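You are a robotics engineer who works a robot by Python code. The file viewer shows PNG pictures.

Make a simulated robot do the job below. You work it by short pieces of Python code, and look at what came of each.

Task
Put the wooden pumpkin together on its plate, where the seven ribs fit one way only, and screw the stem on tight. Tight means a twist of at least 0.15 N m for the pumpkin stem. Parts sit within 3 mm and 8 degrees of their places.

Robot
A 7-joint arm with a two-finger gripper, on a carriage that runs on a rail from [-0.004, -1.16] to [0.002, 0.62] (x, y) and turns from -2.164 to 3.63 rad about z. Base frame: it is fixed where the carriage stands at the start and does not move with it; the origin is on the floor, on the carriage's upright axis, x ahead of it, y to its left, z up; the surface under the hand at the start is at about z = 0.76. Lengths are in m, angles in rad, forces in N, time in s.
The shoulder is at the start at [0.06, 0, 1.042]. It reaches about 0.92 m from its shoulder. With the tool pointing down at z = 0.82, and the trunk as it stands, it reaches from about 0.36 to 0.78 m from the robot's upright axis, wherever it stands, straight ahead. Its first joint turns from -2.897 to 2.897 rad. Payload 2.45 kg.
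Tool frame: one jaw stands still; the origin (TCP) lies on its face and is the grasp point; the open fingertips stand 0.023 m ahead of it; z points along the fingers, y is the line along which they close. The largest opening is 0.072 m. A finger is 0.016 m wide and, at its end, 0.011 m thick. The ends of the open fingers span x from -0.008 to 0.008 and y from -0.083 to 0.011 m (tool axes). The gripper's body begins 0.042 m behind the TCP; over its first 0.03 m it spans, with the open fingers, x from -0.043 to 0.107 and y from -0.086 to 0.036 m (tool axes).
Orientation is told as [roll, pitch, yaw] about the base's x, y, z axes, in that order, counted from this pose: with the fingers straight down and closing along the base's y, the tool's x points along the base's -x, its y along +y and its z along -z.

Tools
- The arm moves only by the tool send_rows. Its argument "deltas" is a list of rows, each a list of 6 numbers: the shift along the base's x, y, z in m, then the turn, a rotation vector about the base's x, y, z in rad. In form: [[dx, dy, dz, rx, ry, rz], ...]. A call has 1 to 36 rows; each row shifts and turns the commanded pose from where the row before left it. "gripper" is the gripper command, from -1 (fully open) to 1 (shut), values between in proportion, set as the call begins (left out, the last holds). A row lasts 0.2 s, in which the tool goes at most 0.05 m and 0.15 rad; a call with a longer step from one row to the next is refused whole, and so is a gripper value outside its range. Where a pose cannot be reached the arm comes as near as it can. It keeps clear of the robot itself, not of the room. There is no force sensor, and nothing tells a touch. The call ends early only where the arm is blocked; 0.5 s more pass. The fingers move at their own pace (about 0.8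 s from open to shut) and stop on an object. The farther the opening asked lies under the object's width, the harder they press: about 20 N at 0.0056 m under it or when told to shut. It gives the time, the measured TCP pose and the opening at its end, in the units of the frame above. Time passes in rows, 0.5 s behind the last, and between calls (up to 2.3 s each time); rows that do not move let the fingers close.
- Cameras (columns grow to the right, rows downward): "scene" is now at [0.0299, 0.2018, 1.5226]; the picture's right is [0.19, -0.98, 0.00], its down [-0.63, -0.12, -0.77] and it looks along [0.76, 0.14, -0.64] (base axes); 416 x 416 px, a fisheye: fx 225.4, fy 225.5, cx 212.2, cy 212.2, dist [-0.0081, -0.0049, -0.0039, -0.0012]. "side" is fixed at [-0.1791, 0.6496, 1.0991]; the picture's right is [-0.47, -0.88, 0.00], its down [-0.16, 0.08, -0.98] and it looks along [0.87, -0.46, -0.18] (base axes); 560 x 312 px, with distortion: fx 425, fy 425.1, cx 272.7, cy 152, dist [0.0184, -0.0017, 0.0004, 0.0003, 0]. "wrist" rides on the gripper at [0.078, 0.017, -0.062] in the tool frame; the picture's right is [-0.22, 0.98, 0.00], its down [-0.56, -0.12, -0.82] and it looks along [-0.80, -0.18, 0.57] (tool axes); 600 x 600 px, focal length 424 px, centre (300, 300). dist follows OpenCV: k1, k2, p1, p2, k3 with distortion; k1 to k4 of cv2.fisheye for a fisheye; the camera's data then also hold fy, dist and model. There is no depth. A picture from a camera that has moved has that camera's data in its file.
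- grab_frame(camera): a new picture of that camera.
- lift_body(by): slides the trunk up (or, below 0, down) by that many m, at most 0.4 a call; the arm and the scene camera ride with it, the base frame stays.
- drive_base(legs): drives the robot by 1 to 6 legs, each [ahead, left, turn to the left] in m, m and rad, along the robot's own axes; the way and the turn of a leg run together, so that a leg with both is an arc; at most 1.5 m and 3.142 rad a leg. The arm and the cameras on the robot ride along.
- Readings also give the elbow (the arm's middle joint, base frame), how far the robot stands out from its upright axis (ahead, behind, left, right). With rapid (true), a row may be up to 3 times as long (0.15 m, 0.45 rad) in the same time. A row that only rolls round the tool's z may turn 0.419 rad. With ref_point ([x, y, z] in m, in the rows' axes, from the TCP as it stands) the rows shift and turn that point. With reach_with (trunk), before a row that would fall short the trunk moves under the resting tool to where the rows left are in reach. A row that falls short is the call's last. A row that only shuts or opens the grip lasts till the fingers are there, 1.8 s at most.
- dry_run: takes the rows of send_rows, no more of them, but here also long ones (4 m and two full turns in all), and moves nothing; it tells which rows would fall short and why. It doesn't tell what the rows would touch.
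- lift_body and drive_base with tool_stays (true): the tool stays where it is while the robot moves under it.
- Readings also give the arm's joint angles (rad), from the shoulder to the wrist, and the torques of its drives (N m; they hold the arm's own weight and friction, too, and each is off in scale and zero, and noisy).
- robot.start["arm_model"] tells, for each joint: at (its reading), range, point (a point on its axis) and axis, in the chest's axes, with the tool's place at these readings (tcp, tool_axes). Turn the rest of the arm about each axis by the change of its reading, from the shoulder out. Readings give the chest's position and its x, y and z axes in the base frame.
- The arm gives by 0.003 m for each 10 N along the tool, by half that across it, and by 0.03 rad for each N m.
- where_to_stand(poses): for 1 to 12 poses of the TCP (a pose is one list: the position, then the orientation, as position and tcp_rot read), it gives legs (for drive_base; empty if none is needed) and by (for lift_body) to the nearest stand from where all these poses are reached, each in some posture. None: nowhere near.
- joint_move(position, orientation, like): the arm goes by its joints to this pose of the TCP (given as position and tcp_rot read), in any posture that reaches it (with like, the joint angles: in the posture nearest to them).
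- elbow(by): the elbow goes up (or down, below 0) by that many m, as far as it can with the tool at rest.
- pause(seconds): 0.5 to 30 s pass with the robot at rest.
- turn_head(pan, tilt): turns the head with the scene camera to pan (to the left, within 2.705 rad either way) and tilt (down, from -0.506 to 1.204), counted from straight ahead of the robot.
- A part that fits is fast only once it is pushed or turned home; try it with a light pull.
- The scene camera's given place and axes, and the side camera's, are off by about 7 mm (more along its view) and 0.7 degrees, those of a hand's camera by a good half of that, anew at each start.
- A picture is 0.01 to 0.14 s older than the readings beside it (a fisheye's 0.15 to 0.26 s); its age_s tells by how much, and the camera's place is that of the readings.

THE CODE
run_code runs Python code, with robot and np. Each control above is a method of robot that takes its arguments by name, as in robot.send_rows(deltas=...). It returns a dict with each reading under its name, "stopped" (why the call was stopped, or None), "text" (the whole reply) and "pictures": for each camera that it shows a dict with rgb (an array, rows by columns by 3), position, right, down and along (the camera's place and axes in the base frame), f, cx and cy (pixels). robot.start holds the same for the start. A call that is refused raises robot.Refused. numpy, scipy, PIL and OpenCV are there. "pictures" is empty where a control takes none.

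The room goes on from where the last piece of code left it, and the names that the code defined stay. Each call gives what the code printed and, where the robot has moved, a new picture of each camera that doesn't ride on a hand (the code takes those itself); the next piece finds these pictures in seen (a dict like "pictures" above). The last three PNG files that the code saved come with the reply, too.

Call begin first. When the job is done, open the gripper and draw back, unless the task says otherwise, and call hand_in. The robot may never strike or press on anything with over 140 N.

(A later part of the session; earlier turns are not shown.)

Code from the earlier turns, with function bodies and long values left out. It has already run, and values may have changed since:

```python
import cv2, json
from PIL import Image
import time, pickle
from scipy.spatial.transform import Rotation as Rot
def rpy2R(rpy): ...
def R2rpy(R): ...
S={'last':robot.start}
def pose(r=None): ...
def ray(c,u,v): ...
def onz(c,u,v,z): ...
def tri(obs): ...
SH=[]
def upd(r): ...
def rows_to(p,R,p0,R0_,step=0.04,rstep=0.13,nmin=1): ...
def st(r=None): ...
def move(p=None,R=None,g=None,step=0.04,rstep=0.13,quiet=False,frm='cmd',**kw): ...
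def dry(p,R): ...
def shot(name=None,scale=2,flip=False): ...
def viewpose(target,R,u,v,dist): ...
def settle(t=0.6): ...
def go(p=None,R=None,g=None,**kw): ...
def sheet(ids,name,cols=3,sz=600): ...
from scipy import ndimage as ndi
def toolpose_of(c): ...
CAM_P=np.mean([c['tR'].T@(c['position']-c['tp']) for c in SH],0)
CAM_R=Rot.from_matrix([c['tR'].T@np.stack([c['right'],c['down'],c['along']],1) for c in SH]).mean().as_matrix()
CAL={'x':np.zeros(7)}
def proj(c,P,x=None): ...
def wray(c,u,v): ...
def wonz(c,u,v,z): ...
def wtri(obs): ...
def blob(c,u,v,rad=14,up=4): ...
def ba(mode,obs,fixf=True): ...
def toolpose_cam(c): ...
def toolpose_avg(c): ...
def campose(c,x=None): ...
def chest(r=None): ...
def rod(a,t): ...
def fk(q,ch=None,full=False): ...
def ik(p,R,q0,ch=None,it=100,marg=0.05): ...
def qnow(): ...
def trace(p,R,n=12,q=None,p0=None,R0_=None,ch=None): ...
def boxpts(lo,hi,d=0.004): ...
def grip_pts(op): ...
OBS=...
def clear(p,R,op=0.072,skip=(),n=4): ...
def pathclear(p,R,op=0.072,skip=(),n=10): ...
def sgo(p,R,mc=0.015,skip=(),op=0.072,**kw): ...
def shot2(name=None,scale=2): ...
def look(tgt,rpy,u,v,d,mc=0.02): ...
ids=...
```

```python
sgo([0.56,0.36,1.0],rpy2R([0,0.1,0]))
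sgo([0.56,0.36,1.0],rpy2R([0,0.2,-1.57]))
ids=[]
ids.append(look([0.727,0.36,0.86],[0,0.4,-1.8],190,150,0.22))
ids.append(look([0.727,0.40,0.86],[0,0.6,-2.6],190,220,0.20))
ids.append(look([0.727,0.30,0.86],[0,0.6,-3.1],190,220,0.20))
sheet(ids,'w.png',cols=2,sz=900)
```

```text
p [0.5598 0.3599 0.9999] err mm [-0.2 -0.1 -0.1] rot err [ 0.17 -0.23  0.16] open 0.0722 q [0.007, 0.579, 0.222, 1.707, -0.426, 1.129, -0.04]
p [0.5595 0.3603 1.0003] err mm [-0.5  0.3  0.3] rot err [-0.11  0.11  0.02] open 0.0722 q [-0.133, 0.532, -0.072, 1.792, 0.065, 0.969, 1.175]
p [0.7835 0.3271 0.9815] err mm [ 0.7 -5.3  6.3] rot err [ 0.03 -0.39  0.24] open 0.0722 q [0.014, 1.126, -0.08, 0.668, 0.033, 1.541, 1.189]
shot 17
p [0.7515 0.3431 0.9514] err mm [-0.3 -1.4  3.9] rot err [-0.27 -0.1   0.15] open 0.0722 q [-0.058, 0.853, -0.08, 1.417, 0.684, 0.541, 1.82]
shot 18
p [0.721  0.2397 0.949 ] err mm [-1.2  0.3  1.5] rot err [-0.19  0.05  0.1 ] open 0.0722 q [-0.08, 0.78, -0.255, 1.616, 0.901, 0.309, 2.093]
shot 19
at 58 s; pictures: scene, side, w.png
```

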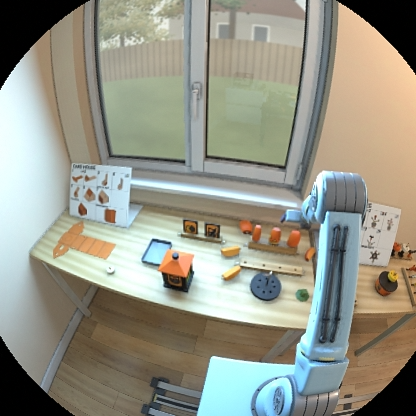

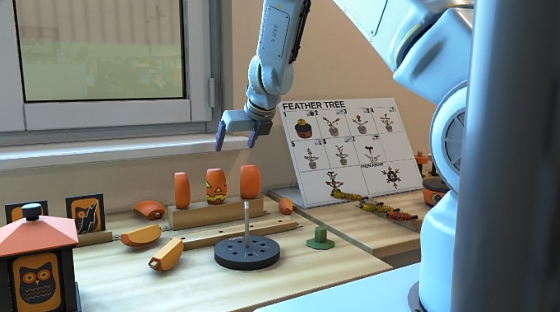

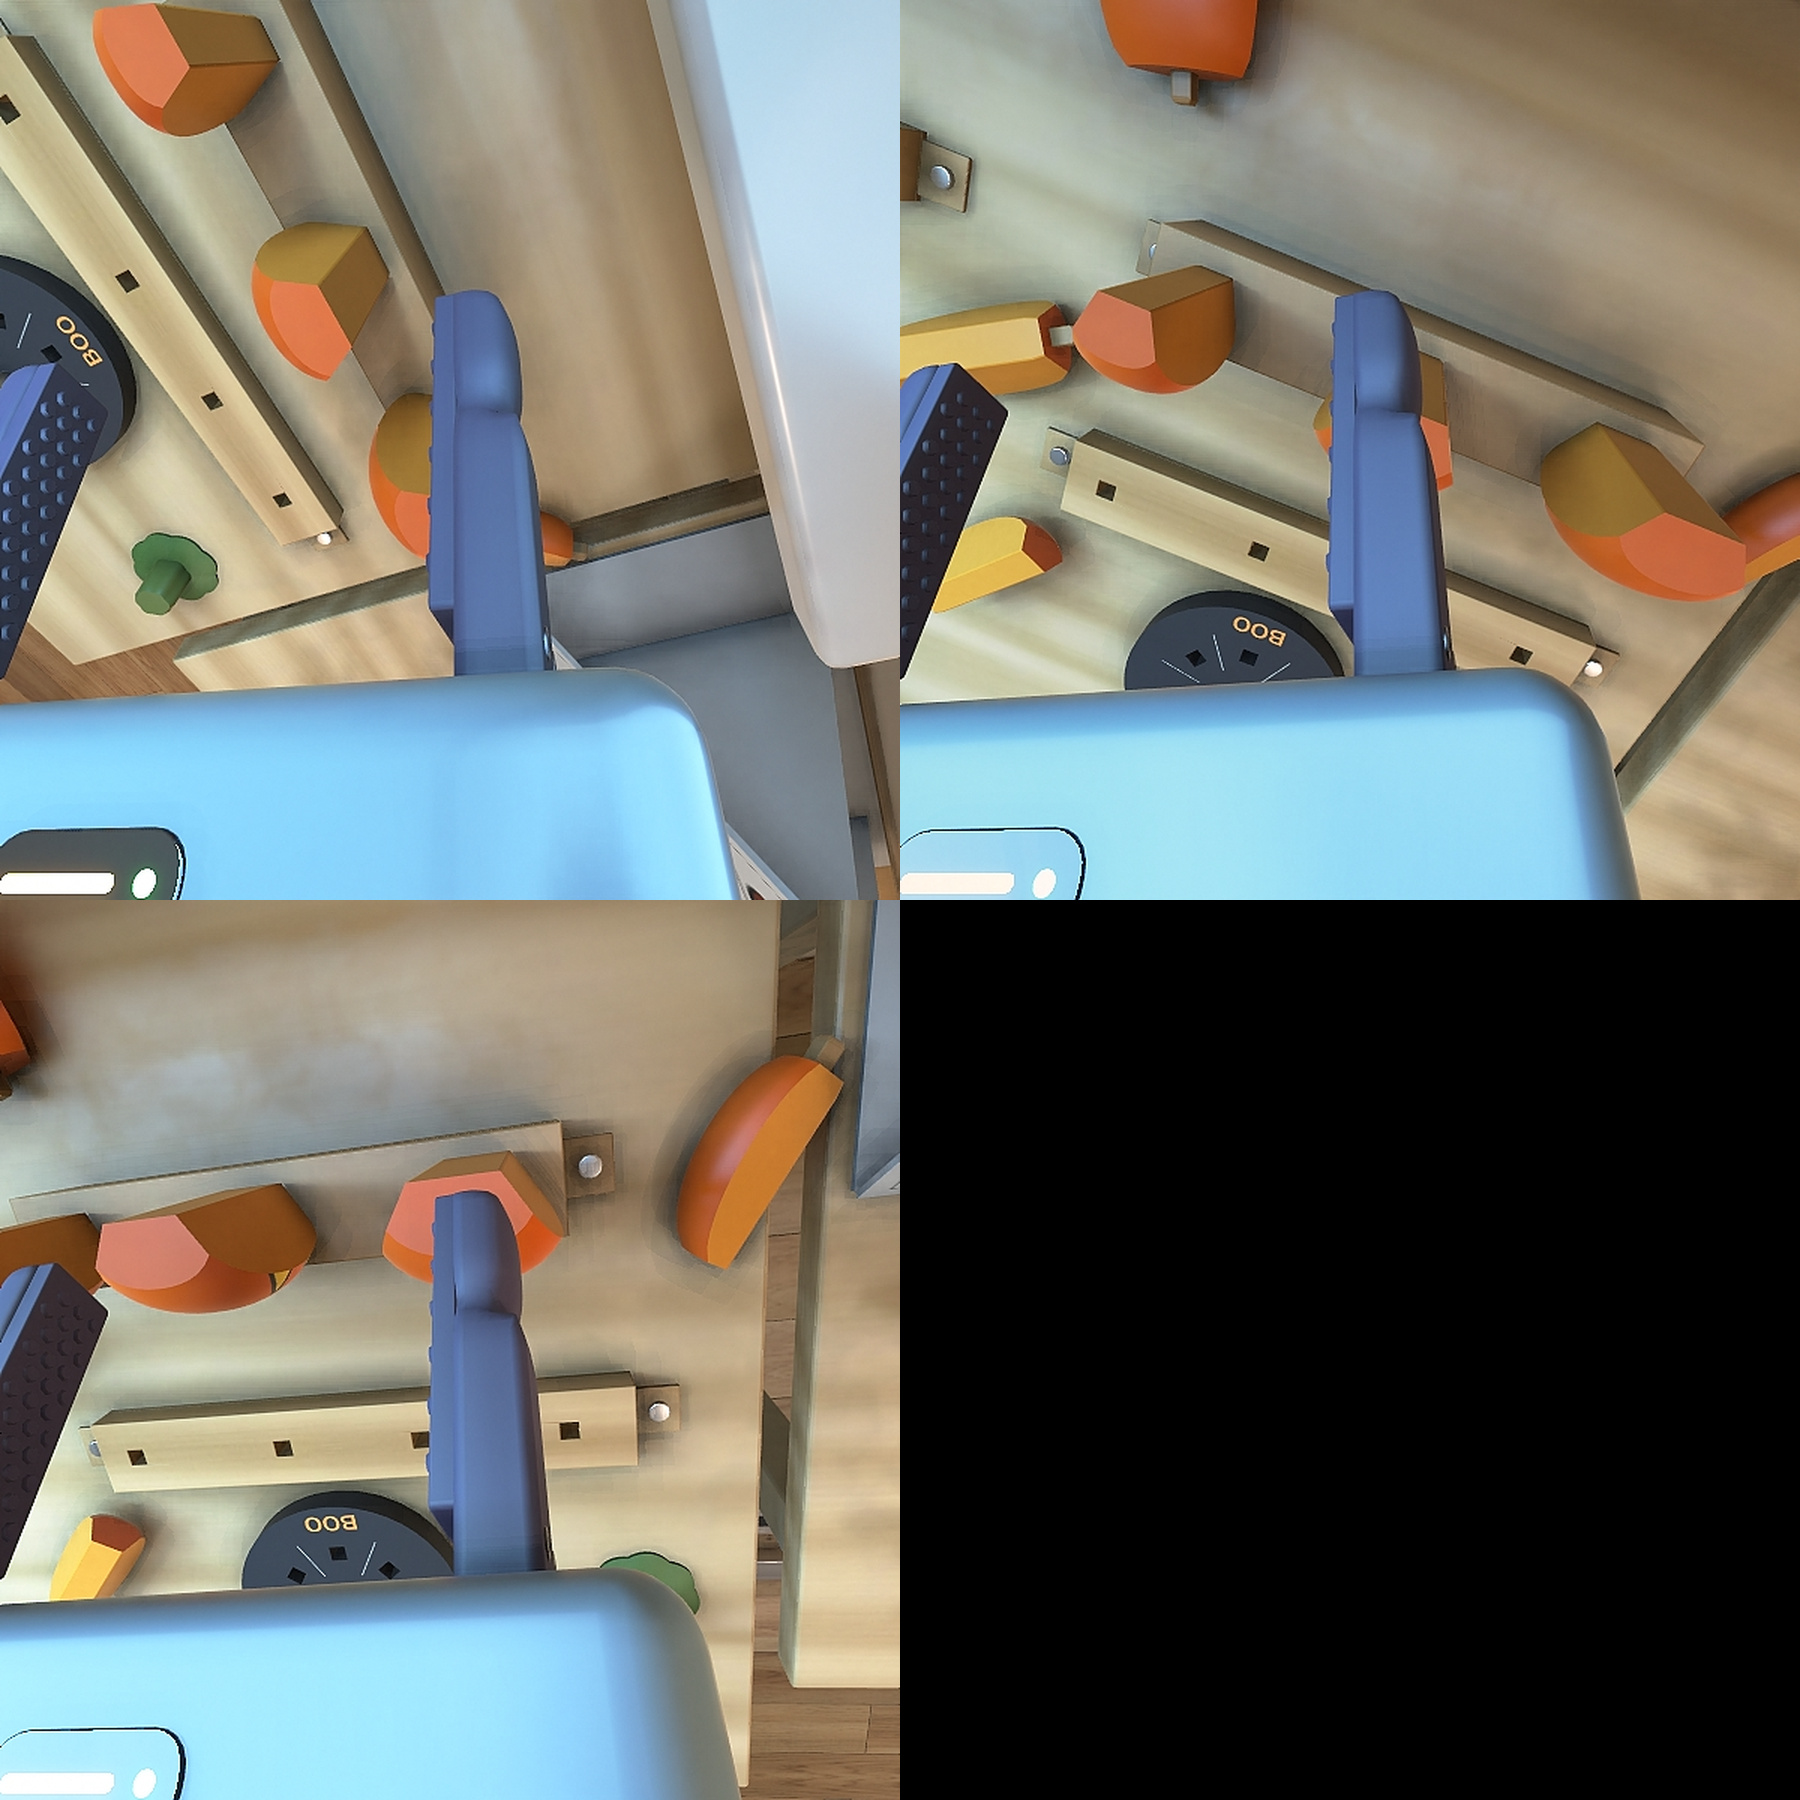

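```python
ids=[]
ids.append(look([0.715,0.16,0.775],[0,0.65,-3.1],400,130,0.25))
ids.append(look([0.80,0.46,0.775],[0,0.7,-2.7],190,130,0.25))
ids.append(look([0.512,0.343,0.776],[0,0.45,-3.0],200,130,0.25))
ids.append(look([0.512,0.343,0.776],[0,0.3,-2.3],200,130,0.25))
sheet(ids,'w.png',cols=2,sz=900)
```

```text
p [0.6795 0.199  0.9278] err mm [1.3 0.  0.9] rot err [-0.41 -0.02 -0.2 ] open 0.0722 q [0.38, 0.754, 0.298, 1.805, 1.068, -0.073, 1.836]
shot 20
Traceback (most recent call last):
  File "code18", line 3, in <module>
    ids.append(look([0.80,0.46,0.775],[0,0.7,-2.7],190,130,0.25))
               ~~~~^^^^^^^^^^^^^^^^^^^^^^^^^^^^^^^^^^^^^^^^^^^^^
  File "code15", line 34, in look
    R=rpy2R(rpy);p=viewpose(tgt,R,u,v,d); sgo(p,R,mc); return shot2()['id']
                                          ~~~^^^^^^^^
  File "code15", line 29, in sgo
    cl=pathclear(p,R,op,skip); assert cl[0]>=mc,cl
                                      ^^^^^^^^^
AssertionError: (0.0011, 'mov', 'S1')
at 59 s; pictures: scene, side
```

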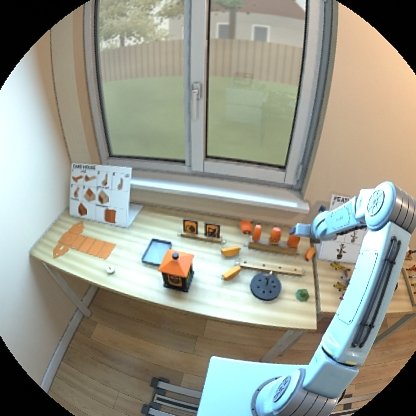

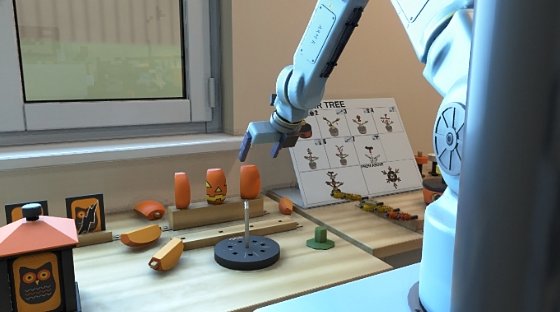

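```python
sgo(S['cmd'][0]+[0,0.03,0.04],rpy2R([0,0.45,-2.9]))
ids=[20]
ids.append(look([0.80,0.46,0.775],[0,0.65,-2.6],190,130,0.29))
sgo([0.62,0.36,0.97],rpy2R([0,0.3,-2.7]))
ids.append(look([0.512,0.343,0.776],[0,0.35,-3.0],200,130,0.25))
ids.append(look([0.512,0.343,0.776],[0,0.3,-2.3],200,130,0.25))
sheet(ids,'w.png',cols=2,sz=900)
```

```text
p [0.6776 0.23   0.9681] err mm [-0.6  1.   1.2] rot err [-0.35 -0.09 -0.17] open 0.0722 q [-0.052, 0.703, -0.279, 1.662, 0.63, 0.548, 2.012]
Traceback (most recent call last):
  File "code19", line 3, in <module>
    ids.append(look([0.80,0.46,0.775],[0,0.65,-2.6],190,130,0.29))
               ~~~~^^^^^^^^^^^^^^^^^^^^^^^^^^^^^^^^^^^^^^^^^^^^^^
  File "code15", line 34, in look
    R=rpy2R(rpy);p=viewpose(tgt,R,u,v,d); sgo(p,R,mc); return shot2()['id']
                                          ~~~^^^^^^^^
  File "code15", line 29, in sgo
    cl=pathclear(p,R,op,skip); assert cl[0]>=mc,cl
                                      ^^^^^^^^^
AssertionError: (0.0147, 'fix', 'sill')
at 61 s; pictures: scene, side
```

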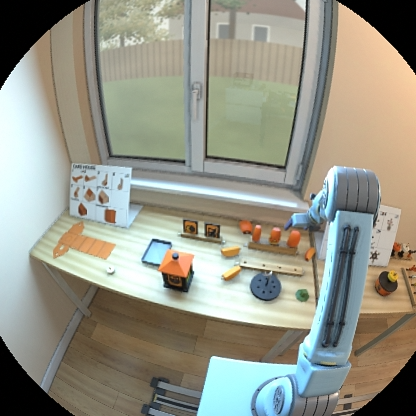

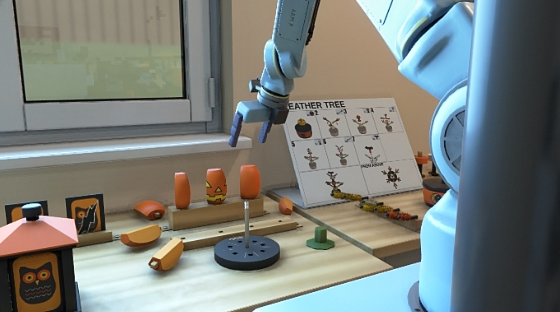

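```python
ids=[20]
ids.append(look([0.80,0.46,0.775],[0,0.7,-2.6],190,80,0.28))
sgo([0.62,0.36,0.97],rpy2R([0,0.3,-2.7]))
ids.append(look([0.512,0.343,0.776],[0,0.35,-3.0],200,130,0.25))
ids.append(look([0.512,0.343,0.776],[0,0.3,-2.3],200,130,0.25))
sheet(ids,'w.png',cols=2,sz=900)
```

```text
p [0.757  0.3499 0.9342] err mm [-1.4 -1.7  1.5] rot err [-0.14 -0.02  0.  ] open 0.0722 q [0.059, 0.881, 0.117, 1.459, 0.841, 0.356, 1.679]
shot 21
p [0.6213 0.359  0.9709] err mm [ 1.3 -1.   0.9] rot err [-0.32  0.04  0.03] open 0.0722 q [-0.382, 0.644, -0.4, 1.772, 0.476, 0.658, 2.114]
p [0.5088 0.2801 0.9253] err mm [-1.8  1.8  1.8] rot err [-0.29  0.13  0.19] open 0.0722 q [-0.038, 0.496, -0.082, 2.25, 1.002, 0.119, 1.937]
shot 22
p [0.5568 0.296  0.925 ] err mm [-0.7 -2.1  1.2] rot err [-0.12  0.04  0.04] open 0.0722 q [0.009, 0.595, -0.061, 2.0, 0.534, 0.506, 1.536]
shot 23
at 69 s; pictures: scene, side, w.png
```

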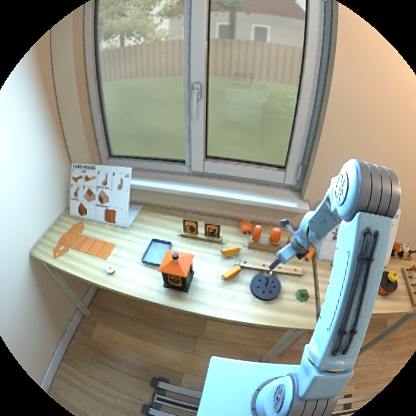

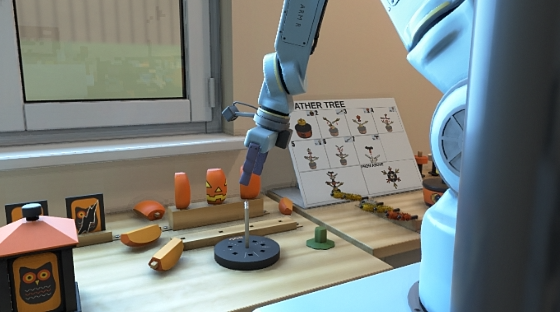

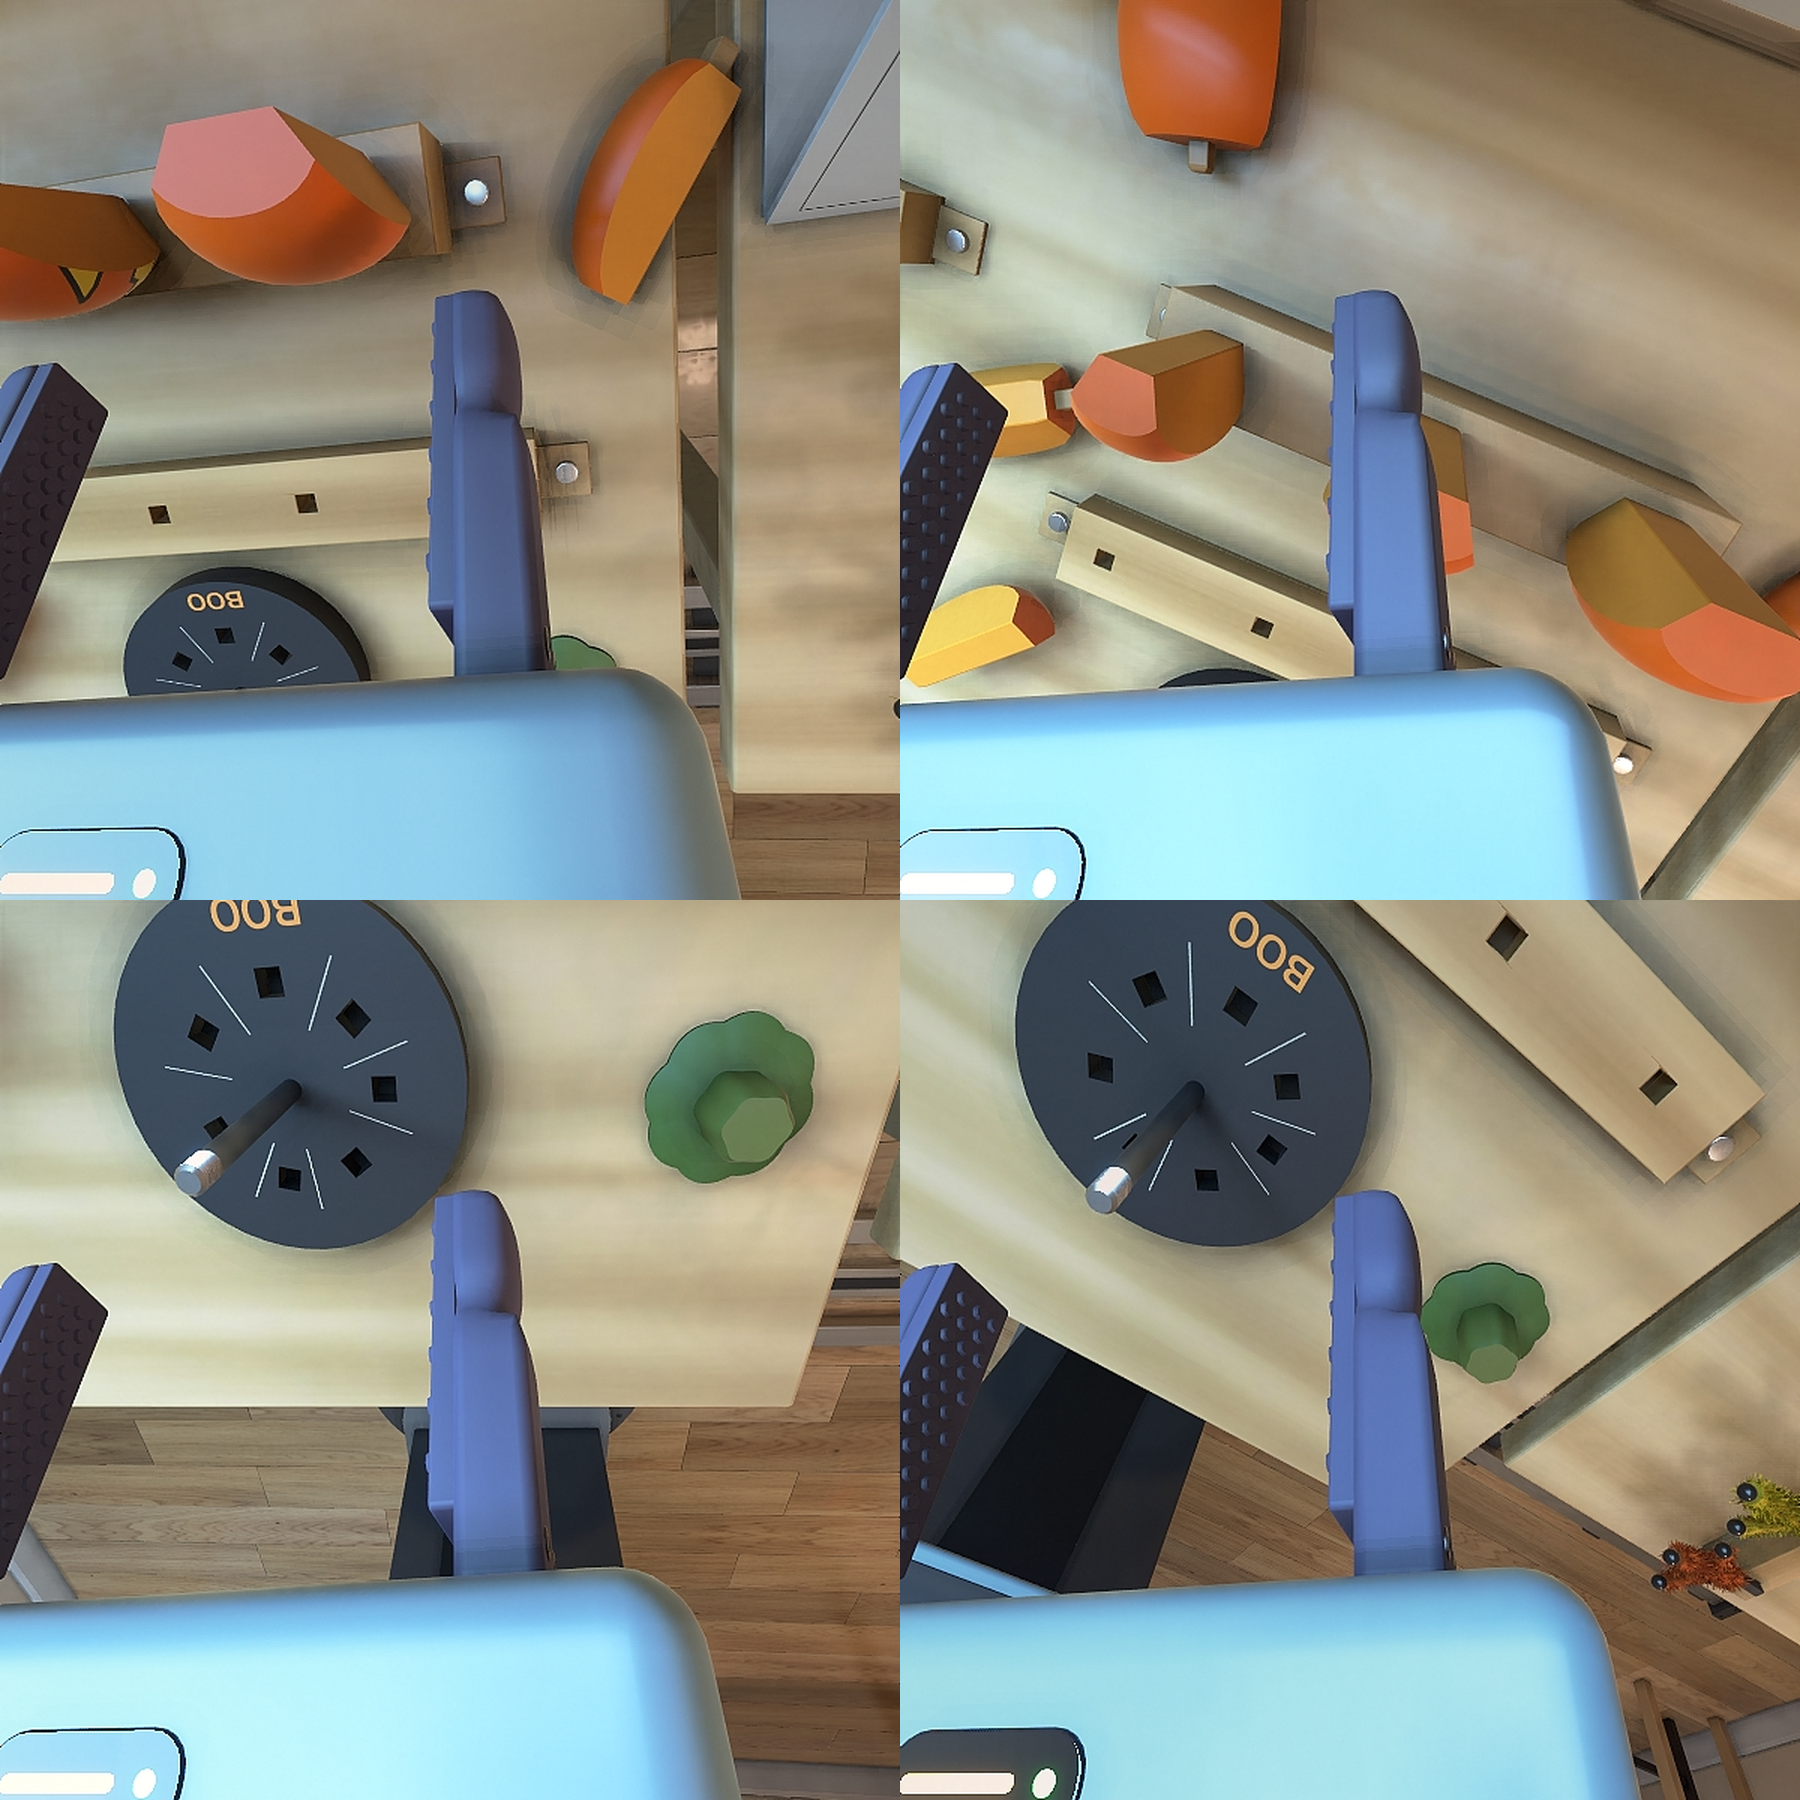

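```python
def rect(c,cx,cy,z,half=0.07,n=700):
    xs=cx+half-(np.arange(n)+.5)*2*half/n; ys=cy+half-(np.arange(n)+.5)*2*half/n   # up=+x, left=+y
    X,Y=np.meshgrid(xs,ys,indexing='ij');uv=proj(c,np.c_[X.ravel(),Y.ravel(),np.full(n*n,z)]).reshape(n,n,2).astype(np.float32)-.5
    return cv2.remap(c['rgb'],uv[...,0],uv[...,1],cv2.INTER_CUBIC)
Image.fromarray(np.hstack([rect(SH[22],0.512,0.343,0.776),rect(SH[4],0.512,0.343,0.776)])).save('w.png')
k=1/1.5
def T(*a): 
    p,r=wtri([(SH[i],u*k,v*k) for i,u,v in a]);print(p,np.round(r,1));return p
print('S3');s3=[T((20,167,125),(11,299,459),(12,685,386)),T((20,273,106),(11,229,468),(12,569,425)),T((20,315,160),(11,189,443)),T((20,153,189),(11,307,430),(12,707,330))]
print('S1');s1=[T((9,306,460),(21,213,354),(18,199,290)),T((9,263,465),(21,254,376),(18,251,312)),T((9,231,441),(21,256,429),(18,254,367)),T((9,306,430),(21,172,397),(18,174,331))]
print('S1 bottom');T((21,310,330),(18,298,265));T((21,343,344),(18,332,278))
print('S2');s2=[T((10,313,452),(17,319,286),(19,102,324)),T((10,244,460),(17,349,347),(19,179,315)),T((10,210,435),(17,328,380),(19,209,353)),T((10,318,421),(17,270,279),(19,96,363))]
for s in(s1,s2,s3): print(np.linalg.norm(s[0]-s[1]),np.linalg.norm(s[2]-s[3]),np.linalg.norm(s[1]-s[2]),np.linalg.norm(s[0]-s[3]))
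print('a');ra=[T((14,451,194),(15,141,140)),T((14,481,232),(15,139,183)),T((14,683,56),(15,383,245)),T((14,655,15),(15,393,199))]
print('b');rb=[T((13,183,253),(16,205,167)),T((13,213,284),(16,196,195)),T((13,403,202),(16,382,319)),T((13,367,160),(16,401,287))]
for s in(ra,rb): print(np.linalg.norm(s[0]-s[1]),np.linalg.norm(s[2]-s[3]),np.linalg.norm(s[1]-s[2]),np.linalg.norm(s[0]-s[3]))
print('d');T((20,627,303),(12,219,141),(19,725,369));T((20,741,92),(19,842,183));T((20,604,289),(12,238,159),(19,707,360));T((20,711,62),(19,819,161))
print('c');T((21,243,136),(18,228,66),(13,151,480));T((21,359,149),(18,343,79),(13,226,456))
```

```text
S3
[0.7392 0.2549 0.8817] [4.2 2.5 2.2]
[0.7392 0.2314 0.8814] [4.4 3.1 2.1]
[0.7276 0.2249 0.8803] [2.2 1.5]
[0.728  0.2618 0.8814] [4.9 3.  3.5]
S1
[0.7379 0.4143 0.8801] [2.7 7.8 5.4]
[0.7373 0.4008 0.8808] [1.7 3.  2.1]
[0.7242 0.3964 0.8814] [2.6 3.6 3.6]
[0.7242 0.4199 0.8809] [3.3 3.9 1.6]
S1 bottom
[0.6565 0.5358 0.4193] [0.1 0.1]
[0.6865 0.464  0.5617] [0.5 0.5]
S2
[0.7387 0.3386 0.8823] [2.6 3.1 0.8]
[0.7379 0.317  0.8821] [1.1 1.5 1.3]
[0.7265 0.3109 0.882 ] [3.2 3.9 2.9]
[0.727  0.3453 0.8815] [1.5 3.3 3.5]
0.013533392520948952 0.023487551492305216 0.01378293435586844 0.014801730951036702
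0.021666912775929303 0.03442348816869175 0.012904733584607673 0.013454218627299909
0.023537382119226534 0.03699594633750285 0.013332586242993286 0.013249620463253965
a
[0.5644 0.4548 0.8001] [1.6 2.1]
[0.5755 0.4646 0.797 ] [0.7 0.9]
[0.5196 0.518  0.7856] [2.6 2.3]
[0.5099 0.5074 0.7822] [3.2 3.1]
b
[0.6742 0.4748 0.7936] [1.2 1.2]
[0.6883 0.4804 0.785 ] [0.1 0.1]
[0.6507 0.5509 0.7854] [1.  0.8]
[0.6352 0.5403 0.7949] [0.9 0.7]
0.015151134092162826 0.014799277410549292 0.07814889256814815 0.07782324949713457
0.01741716853917779 0.02107643406796819 0.07993114945484768 0.07623512218635613
d
[0.6782 0.1494 0.7684] [1.2 2.1 1.9]
[0.7447 0.1066 0.7614] [0.8 0.8]
[0.6847 0.1581 0.7794] [2.  6.8 4.1]
[0.7536 0.1187 0.7708] [1. 1.]
c
[0.7864 0.4524 0.8041] [11.7 14.8 17.4]
[0.8087 0.4446 0.7324] [ 8.8  8.8 12.3]
at 69 s; pictures: w.png
```

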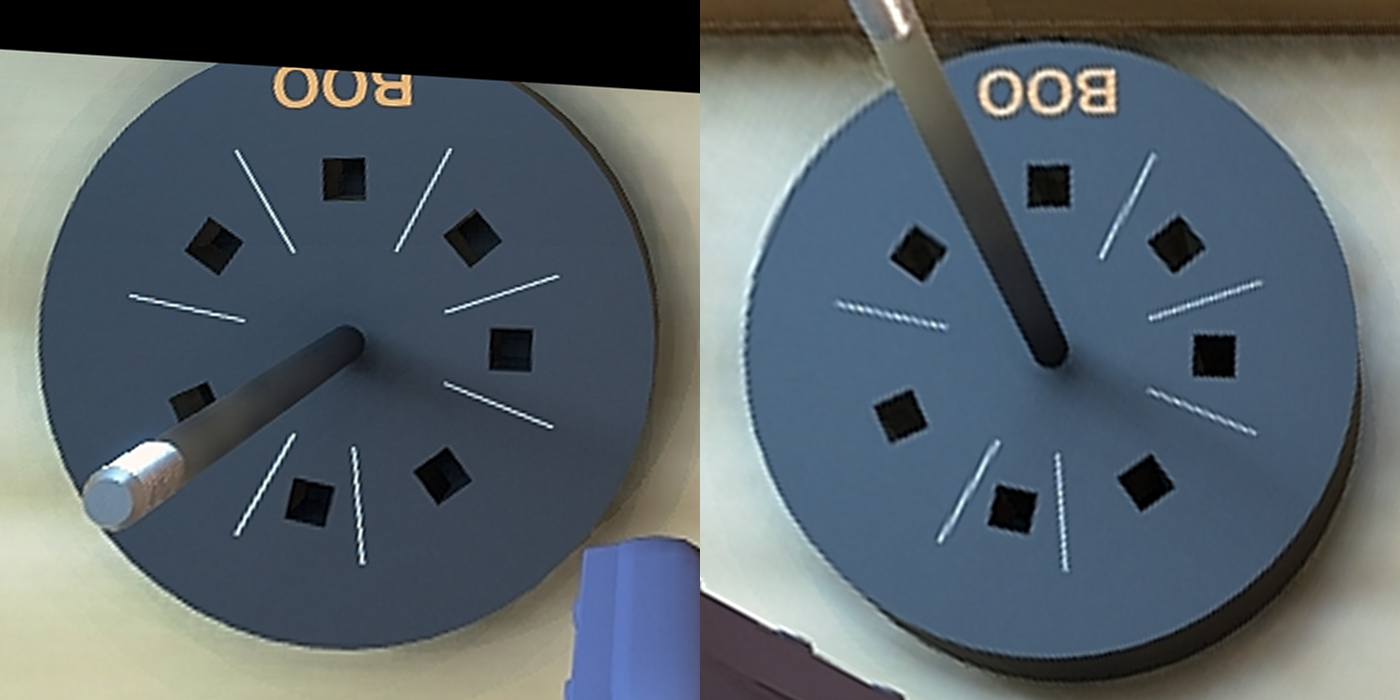

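```python
lib=r'''
from scipy.spatial import ConvexHull
from scipy.sparse import lil_matrix
def Rv(v): return Rot.from_rotvec(v).as_matrix()
def Rz(a): return Rv([0,0,a])
# ---- rib model. shape g: H, ri, rb(bottom), rm(mid), rt(top), c3, c4, gap, rp, ps, pl
GN=['H','ri','rb','rm','rt','c3','c4','gap','rp','ps','pl']
def prof(g,t):
    s=2*t-1
    return g[3]+(g[4]-g[2])/2*s+((g[4]+g[2])/2-g[3])*s*s+(1-s*s)*(g[5]*s+g[6]*s*s)
def ribpt(g,al,kind,a,b):
    # kind 0: outer surface (a=-1..1 across, b=0..1 up); 1: inner face; 2: side (a=+-1 side sign encoded) ; 3: peg
    a=np.asarray(a,float);b=np.asarray(b,float)
    r=prof(g,b); th=a*(al-np.arcsin(g[7]/r))
    O=np.stack([r*np.cos(th),r*np.sin(th),b*g[0]],-1)
    ti=al-np.arcsin(g[7]/g[1])
    I=np.stack([g[1]*np.cos(ti)+0*a,a*g[1]*np.sin(ti),b*g[0]],-1)
    return O if kind==0 else I
def ribX(g,al,D):
    # D rows: (w, a, b, px, py, pz, ispeg); w blends inner(0)..outer(1)
    X=ribpt(g,al,0,D[:,1],D[:,2])*D[:,:1]+ribpt(g,al,1,D[:,1],D[:,2])*(1-D[:,:1])
    Pg=np.stack([g[8]+D[:,3]*g[9]/2,D[:,4]*g[9]/2,-D[:,5]*g[10]],-1)
    return np.where(D[:,6:7]>0,Pg,X)
def _seg(A,B,n,lo=0.1,hi=0.9):
    t=np.linspace(lo,hi,n)[:,None];A=np.array(A,float);B=np.array(B,float)
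    return A+(B-A)*t,A+(B-A)*(t+0.01)
def rib_edges():
    L=[]
    for s in(-1,1):
        L+=[_seg([0,s,0,0,0,0,0],[0,s,1,0,0,0,0],16,.04,.96),_seg([1,s,0,0,0,0,0],[1,s,1,0,0,0,0],20,.03,.97)]
        for b in(0,1): L+=[_seg([0,s,b,0,0,0,0],[1,s,b,0,0,0,0],6,.15,.85)]
    for b in(0,1): L+=[_seg([0,-1,b,0,0,0,0],[0,1,b,0,0,0,0],7,.15,.85),_seg([1,-1,b,0,0,0,0],[1,1,b,0,0,0,0],10)]
    for sx in(-1,1):
        for sy in(-1,1): L+=[_seg([0,0,0,sx,sy,0,1],[0,0,0,sx,sy,1,1],4,.2,.7)]
    return np.vstack([l[0] for l in L]),np.vstack([l[1] for l in L])
RE0,RE1=rib_edges()
def rib_sil(g,al,C):
    A,B=np.meshgrid(np.linspace(-.97,.97,15),np.linspace(.02,.98,25),indexing='ij')
    def G(a,b):
        X=ribpt(g,al,0,a,b);N=np.cross(ribpt(g,al,0,a+1e-4,b)-X,ribpt(g,al,0,a,b+1e-4)-X);N/=np.linalg.norm(N,axis=-1,keepdims=True)
        return (N*(C-X)).sum(-1)
    F=G(A,B);out=[]
    for ax in(0,1):
        s0=[slice(None)]*2;s1=[slice(None)]*2;s0[ax]=slice(0,-1);s1[ax]=slice(1,None);s0=tuple(s0);s1=tuple(s1)
        m=F[s0]*F[s1]<0;t=(F[s0]/(F[s0]-F[s1]+1e-15))[m]
        out.append(np.c_[A[s0][m]+t*(A[s1][m]-A[s0][m]),B[s0][m]+t*(B[s1][m]-B[s0][m])])
    ab=np.vstack(out)
    if not len(ab): return np.zeros((0,7)),np.zeros((0,7))
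    ga=(G(ab[:,0]+1e-3,ab[:,1])-G(ab[:,0]-1e-3,ab[:,1]));gb=(G(ab[:,0],ab[:,1]+1e-3)-G(ab[:,0],ab[:,1]-1e-3))
    tt=np.c_[-gb,ga];tt/=np.linalg.norm(tt,axis=1)[:,None]
    mk=lambda q:np.c_[np.ones(len(q)),q,np.zeros((len(q),4))]
    return mk(ab),mk(ab+0.01*tt)
def rib_cloud(g,al,na=9,nb=17):
    A,B=np.meshgrid(np.linspace(-1,1,na),np.linspace(0,1,nb),indexing='ij')
    return np.vstack([ribpt(g,al,0,A.ravel(),B.ravel()),ribpt(g,al,1,np.array([-1,-1,1,1.]),np.array([0,1,0,1.]))])
def peg_cloud(g): return np.array([[g[8]+a*g[9]/2,b*g[9]/2,-c*g[10]] for a in(-1,1) for b in(-1,1) for c in(0,1)])
def hull(P): return np.unique(np.round(ConvexHull(P).equations,7),axis=0)
def boxc(lo,hi): return np.array([[x,y,z] for x in(lo[0],hi[0]) for y in(lo[1],hi[1]) for z in(lo[2],hi[2])],float)
def cylc(r,z0,z1,n=32):
    a=np.arange(n)*2*np.pi/n;return np.vstack([np.c_[r*np.cos(a),r*np.sin(a),np.full(n,z)] for z in(z0,z1)])
def occluded(C,X,E,grow):
    num=-(E[:,:3]@C+E[:,3]-grow);den=(X-C)@E[:,:3].T
    with np.errstate(divide='ignore',invalid='ignore'): t=num/den
    t0=np.where(den<0,t,-np.inf).max(1);t1=np.where(den>0,t,np.inf).min(1)
    return (np.maximum(t0,0)<np.minimum(t1,1))
def edge_search(img,uv,nrm,rng,ridge=None):
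    s=np.arange(-rng-2,rng+2.01,0.25);tan=np.c_[-nrm[:,1],nrm[:,0]];Pf=0
    for k in(-1.5,-.75,0,.75,1.5):
        q=(uv[:,None,:]+s[None,:,None]*nrm[:,None,:]+k*tan[:,None,:]-.5).astype(np.float32)
        Pf=Pf+cv2.remap(img,q[...,0],q[...,1],cv2.INTER_LINEAR,borderMode=cv2.BORDER_REPLICATE)/5
    Gd=np.linalg.norm(ndi.gaussian_filter1d(Pf,2.4,axis=1,order=1),axis=2)*4
    if ridge is not None and ridge.any():
        Gd[ridge]=np.maximum(0,-ndi.gaussian_filter1d(Pf[ridge].mean(2),3,axis=1,order=2))*16
    pk=(Gd>=np.roll(Gd,1,1))&(Gd>=np.roll(Gd,-1,1))&(np.abs(s)<=rng)[None]
    sc=np.where(pk,Gd**.6*np.exp(-.5*(s/(0.6*rng))**2)[None],0);j=np.clip(sc.argmax(1),1,len(s)-2);i=np.arange(len(uv))
    a,b,c_=Gd[i,j-1],Gd[i,j],Gd[i,j+1];off=s[j]+0.25*np.clip(.5*(a-c_)/(a-2*b+c_-1e-9),-1,1)
    return off,np.where(sc.max(1)>0,b,0)
def pj(o,Rc,f,X):
    q=(X-o)@Rc;return 300+f*q[:,:2]/q[:,2:3]
'''
open('lib1.py','w').write(lib);exec(lib)
# gripper mask (open)
def poly(pts): 
    m=np.zeros((600,600),np.uint8);cv2.fillPoly(m,[np.array(pts,np.int32)],1);return m>0
M_FIX=poly([(288,197),(322,191),(338,200),(348,230),(350,278),(362,330),(372,448),(302,452),(302,428),(283,405)])|poly([(0,468),(410,444),(440,448),(470,485),(496,600),(0,600)])
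M_OPEN=poly([(0,255),(18,243),(41,240),(74,274),(5,452),(0,470)])
MASK=ndi.binary_dilation(M_FIX|M_OPEN,iterations=4)
PAR={}
PAR['cam']=CAL['x'].copy()
PAR['g']=np.array([0.078,0.0235,0.0365,0.048,0.0345,0,0,0.0003,0.033,0.008,0.012])
SEC=np.radians([-27.7,29.7,77.1,149.6,183.7,247.9,287.9])
PAR['plate']=np.array([0.5124,0.3428,0.7755,0.0]);PAR['pg']=np.r_[SEC,0.033,0.0085,0.062]
PAR['rack1']=np.array([0.61,0.33,0.776,0.0]);PAR['r1g']=np.array([-.11,-.04,.03,.11,-.135,.128,-.017,.017,0.0085])
def sq(n=3):
    c=[(-1,-1),(1,-1),(1,1),(-1,1)];L=[_seg(c[i],c[(i+1)%4],n,.28,.72) for i in range(4)]
    return np.vstack([l[0] for l in L]),np.vstack([l[1] for l in L])
def plate_desc():
    A=[];B=[];s0,s1=sq()
    for k in range(7):
        A.append(np.c_[np.zeros(len(s0)),np.full(len(s0),k),s0]);B.append(np.c_[np.zeros(len(s0)),np.full(len(s0),k),s1])
        r=np.linspace(0.024,0.042,6);A.append(np.c_[np.ones(6),np.full(6,k),r,0*r]);B.append(np.c_[np.ones(6),np.full(6,k),r+1e-4,0*r])
    a=np.arange(60)*np.pi/30;A.append(np.c_[np.full(60,2),0*a,a,0*a]);B.append(np.c_[np.full(60,2),0*a,a+0.01,0*a])
    return np.vstack(A),np.vstack(B)
def secs(pg):
    b=np.r_[pg[:7],pg[0]+2*np.pi];return (b[1:]+b[:-1])/2,np.diff(b)
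def plateX(P,D,key='plate'):
    pg=P['pg'];k=D[:,1].astype(int);mid,_=secs(pg);t=D[:,0]
    ang=np.where(t==0,mid[k],np.where(t==1,pg[k],D[:,2]))+P[key][3]
    x=np.where(t==0,pg[7]+D[:,2]*pg[8]/2,np.where(t==1,D[:,2],pg[9]));y=np.where(t==0,D[:,3]*pg[8]/2,0)
    return np.c_[x*np.cos(ang)-y*np.sin(ang),x*np.sin(ang)+y*np.cos(ang),0*x]+P[key][:3]
def rack_desc():
    A=[];B=[];s0,s1=sq()
    for k in range(4):
        A.append(np.c_[np.full(len(s0),k),s0]);B.append(np.c_[np.full(len(s0),k),s1])
    for a,b,n in[((-1,-1),(-1,1),24),((1,-1),(1,1),24),((-1,-1),(1,-1),5),((-1,1),(1,1),5)]:
        u,v=_seg(a,b,n,.1 if n<10 else .02,.9 if n<10 else .98);A.append(np.c_[np.full(n,4),u]);B.append(np.c_[np.full(n,4),v])
    return np.vstack(A),np.vstack(B)
def rackX(P,D):
    g=P['r1g'];k=D[:,0].astype(int);h=k<4
    x=np.where(h,D[:,1]*g[8]/2,g[6]+(D[:,1]+1)/2*(g[7]-g[6]));y=np.where(h,g[np.minimum(k,3)]+D[:,2]*g[8]/2,g[4]+(D[:,2]+1)/2*(g[5]-g[4]))
    return np.c_[x,y,0*x]@Rz(P['rack1'][3]).T+P['rack1'][:3]
PD=plate_desc();RD=rack_desc()
def ribpose(P,n): return P[n][:3],Rv(P[n][3:6])
def setrib(n,t,R,deg=None):
    PAR[n]=np.r_[t,Rot.from_matrix(R).as_rotvec()]
    if deg is not None: PAR['al'+n]=np.array([np.radians(deg)/2])
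for n,y,d in(('S1',0.408,40),('S2',0.328,57.4),('S3',0.2433,64)): setrib(n,[0.7590,y,0.8035],Rz(np.pi),d)
def rib_from_inner(n,bl,br,tr,tl,deg):
    z=(tr+tl-bl-br);z/=np.linalg.norm(z);y=(br+tr-bl-tl);y-=z*(y@z);y/=np.linalg.norm(y);x=np.cross(y,z)
    if x[2]>0: x,y=-x,-y
    R=np.c_[x,y,z];setrib(n,(bl+br+tr+tl)/4-R@[PAR['g'][1]*np.cos(np.radians(deg)/2),0,0.039],R,deg)
rib_from_inner('a',ra[2],ra[3],ra[0],ra[1],44);rib_from_inner('b',rb[0],rb[1],rb[2],rb[3],47.4)
def vcam(P,i):
    pt,Rt=toolpose_avg(SH[i]);d=P.get('v%d'%i,np.zeros(6));x=P['cam']
    pt=pt+d[:3];Rt=Rv(d[3:])@Rt
    return pt+Rt@(CAM_P+x[:3]),Rt@CAM_R@Rv(x[3:6]),424.1*(1+x[6])
def objX(P,o,D,i=None):
    if o=='plate': return plateX(P,D)
    if o=='rack1': return rackX(P,D)
    t,R=ribpose(P,o);return ribX(P['g'],P['al'+o][0],D)@R.T+t
def draw(i,objs,sc=1.5):
    im=cv2.resize(SH[i]['rgb'],None,fx=sc,fy=sc,interpolation=cv2.INTER_CUBIC);cam=vcam(PAR,i)
    for o in objs:
        D=PD[0] if o=='plate' else RD[0] if o=='rack1' else RE0
        for u,v in pj(*cam,objX(PAR,o,D)): 
            if 0<u<600 and 0<v<600: cv2.circle(im,(int(u*sc),int(v*sc)),1,(0,255,0),-1)
    return im
ob=['plate','rack1','S1','S2','S3','a','b']
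Image.fromarray(np.vstack([np.hstack([draw(i,ob) for i in r]) for r in([11,14],[18,20])])).save('w.png')
```

```text
at 69 s; pictures: w.png
```

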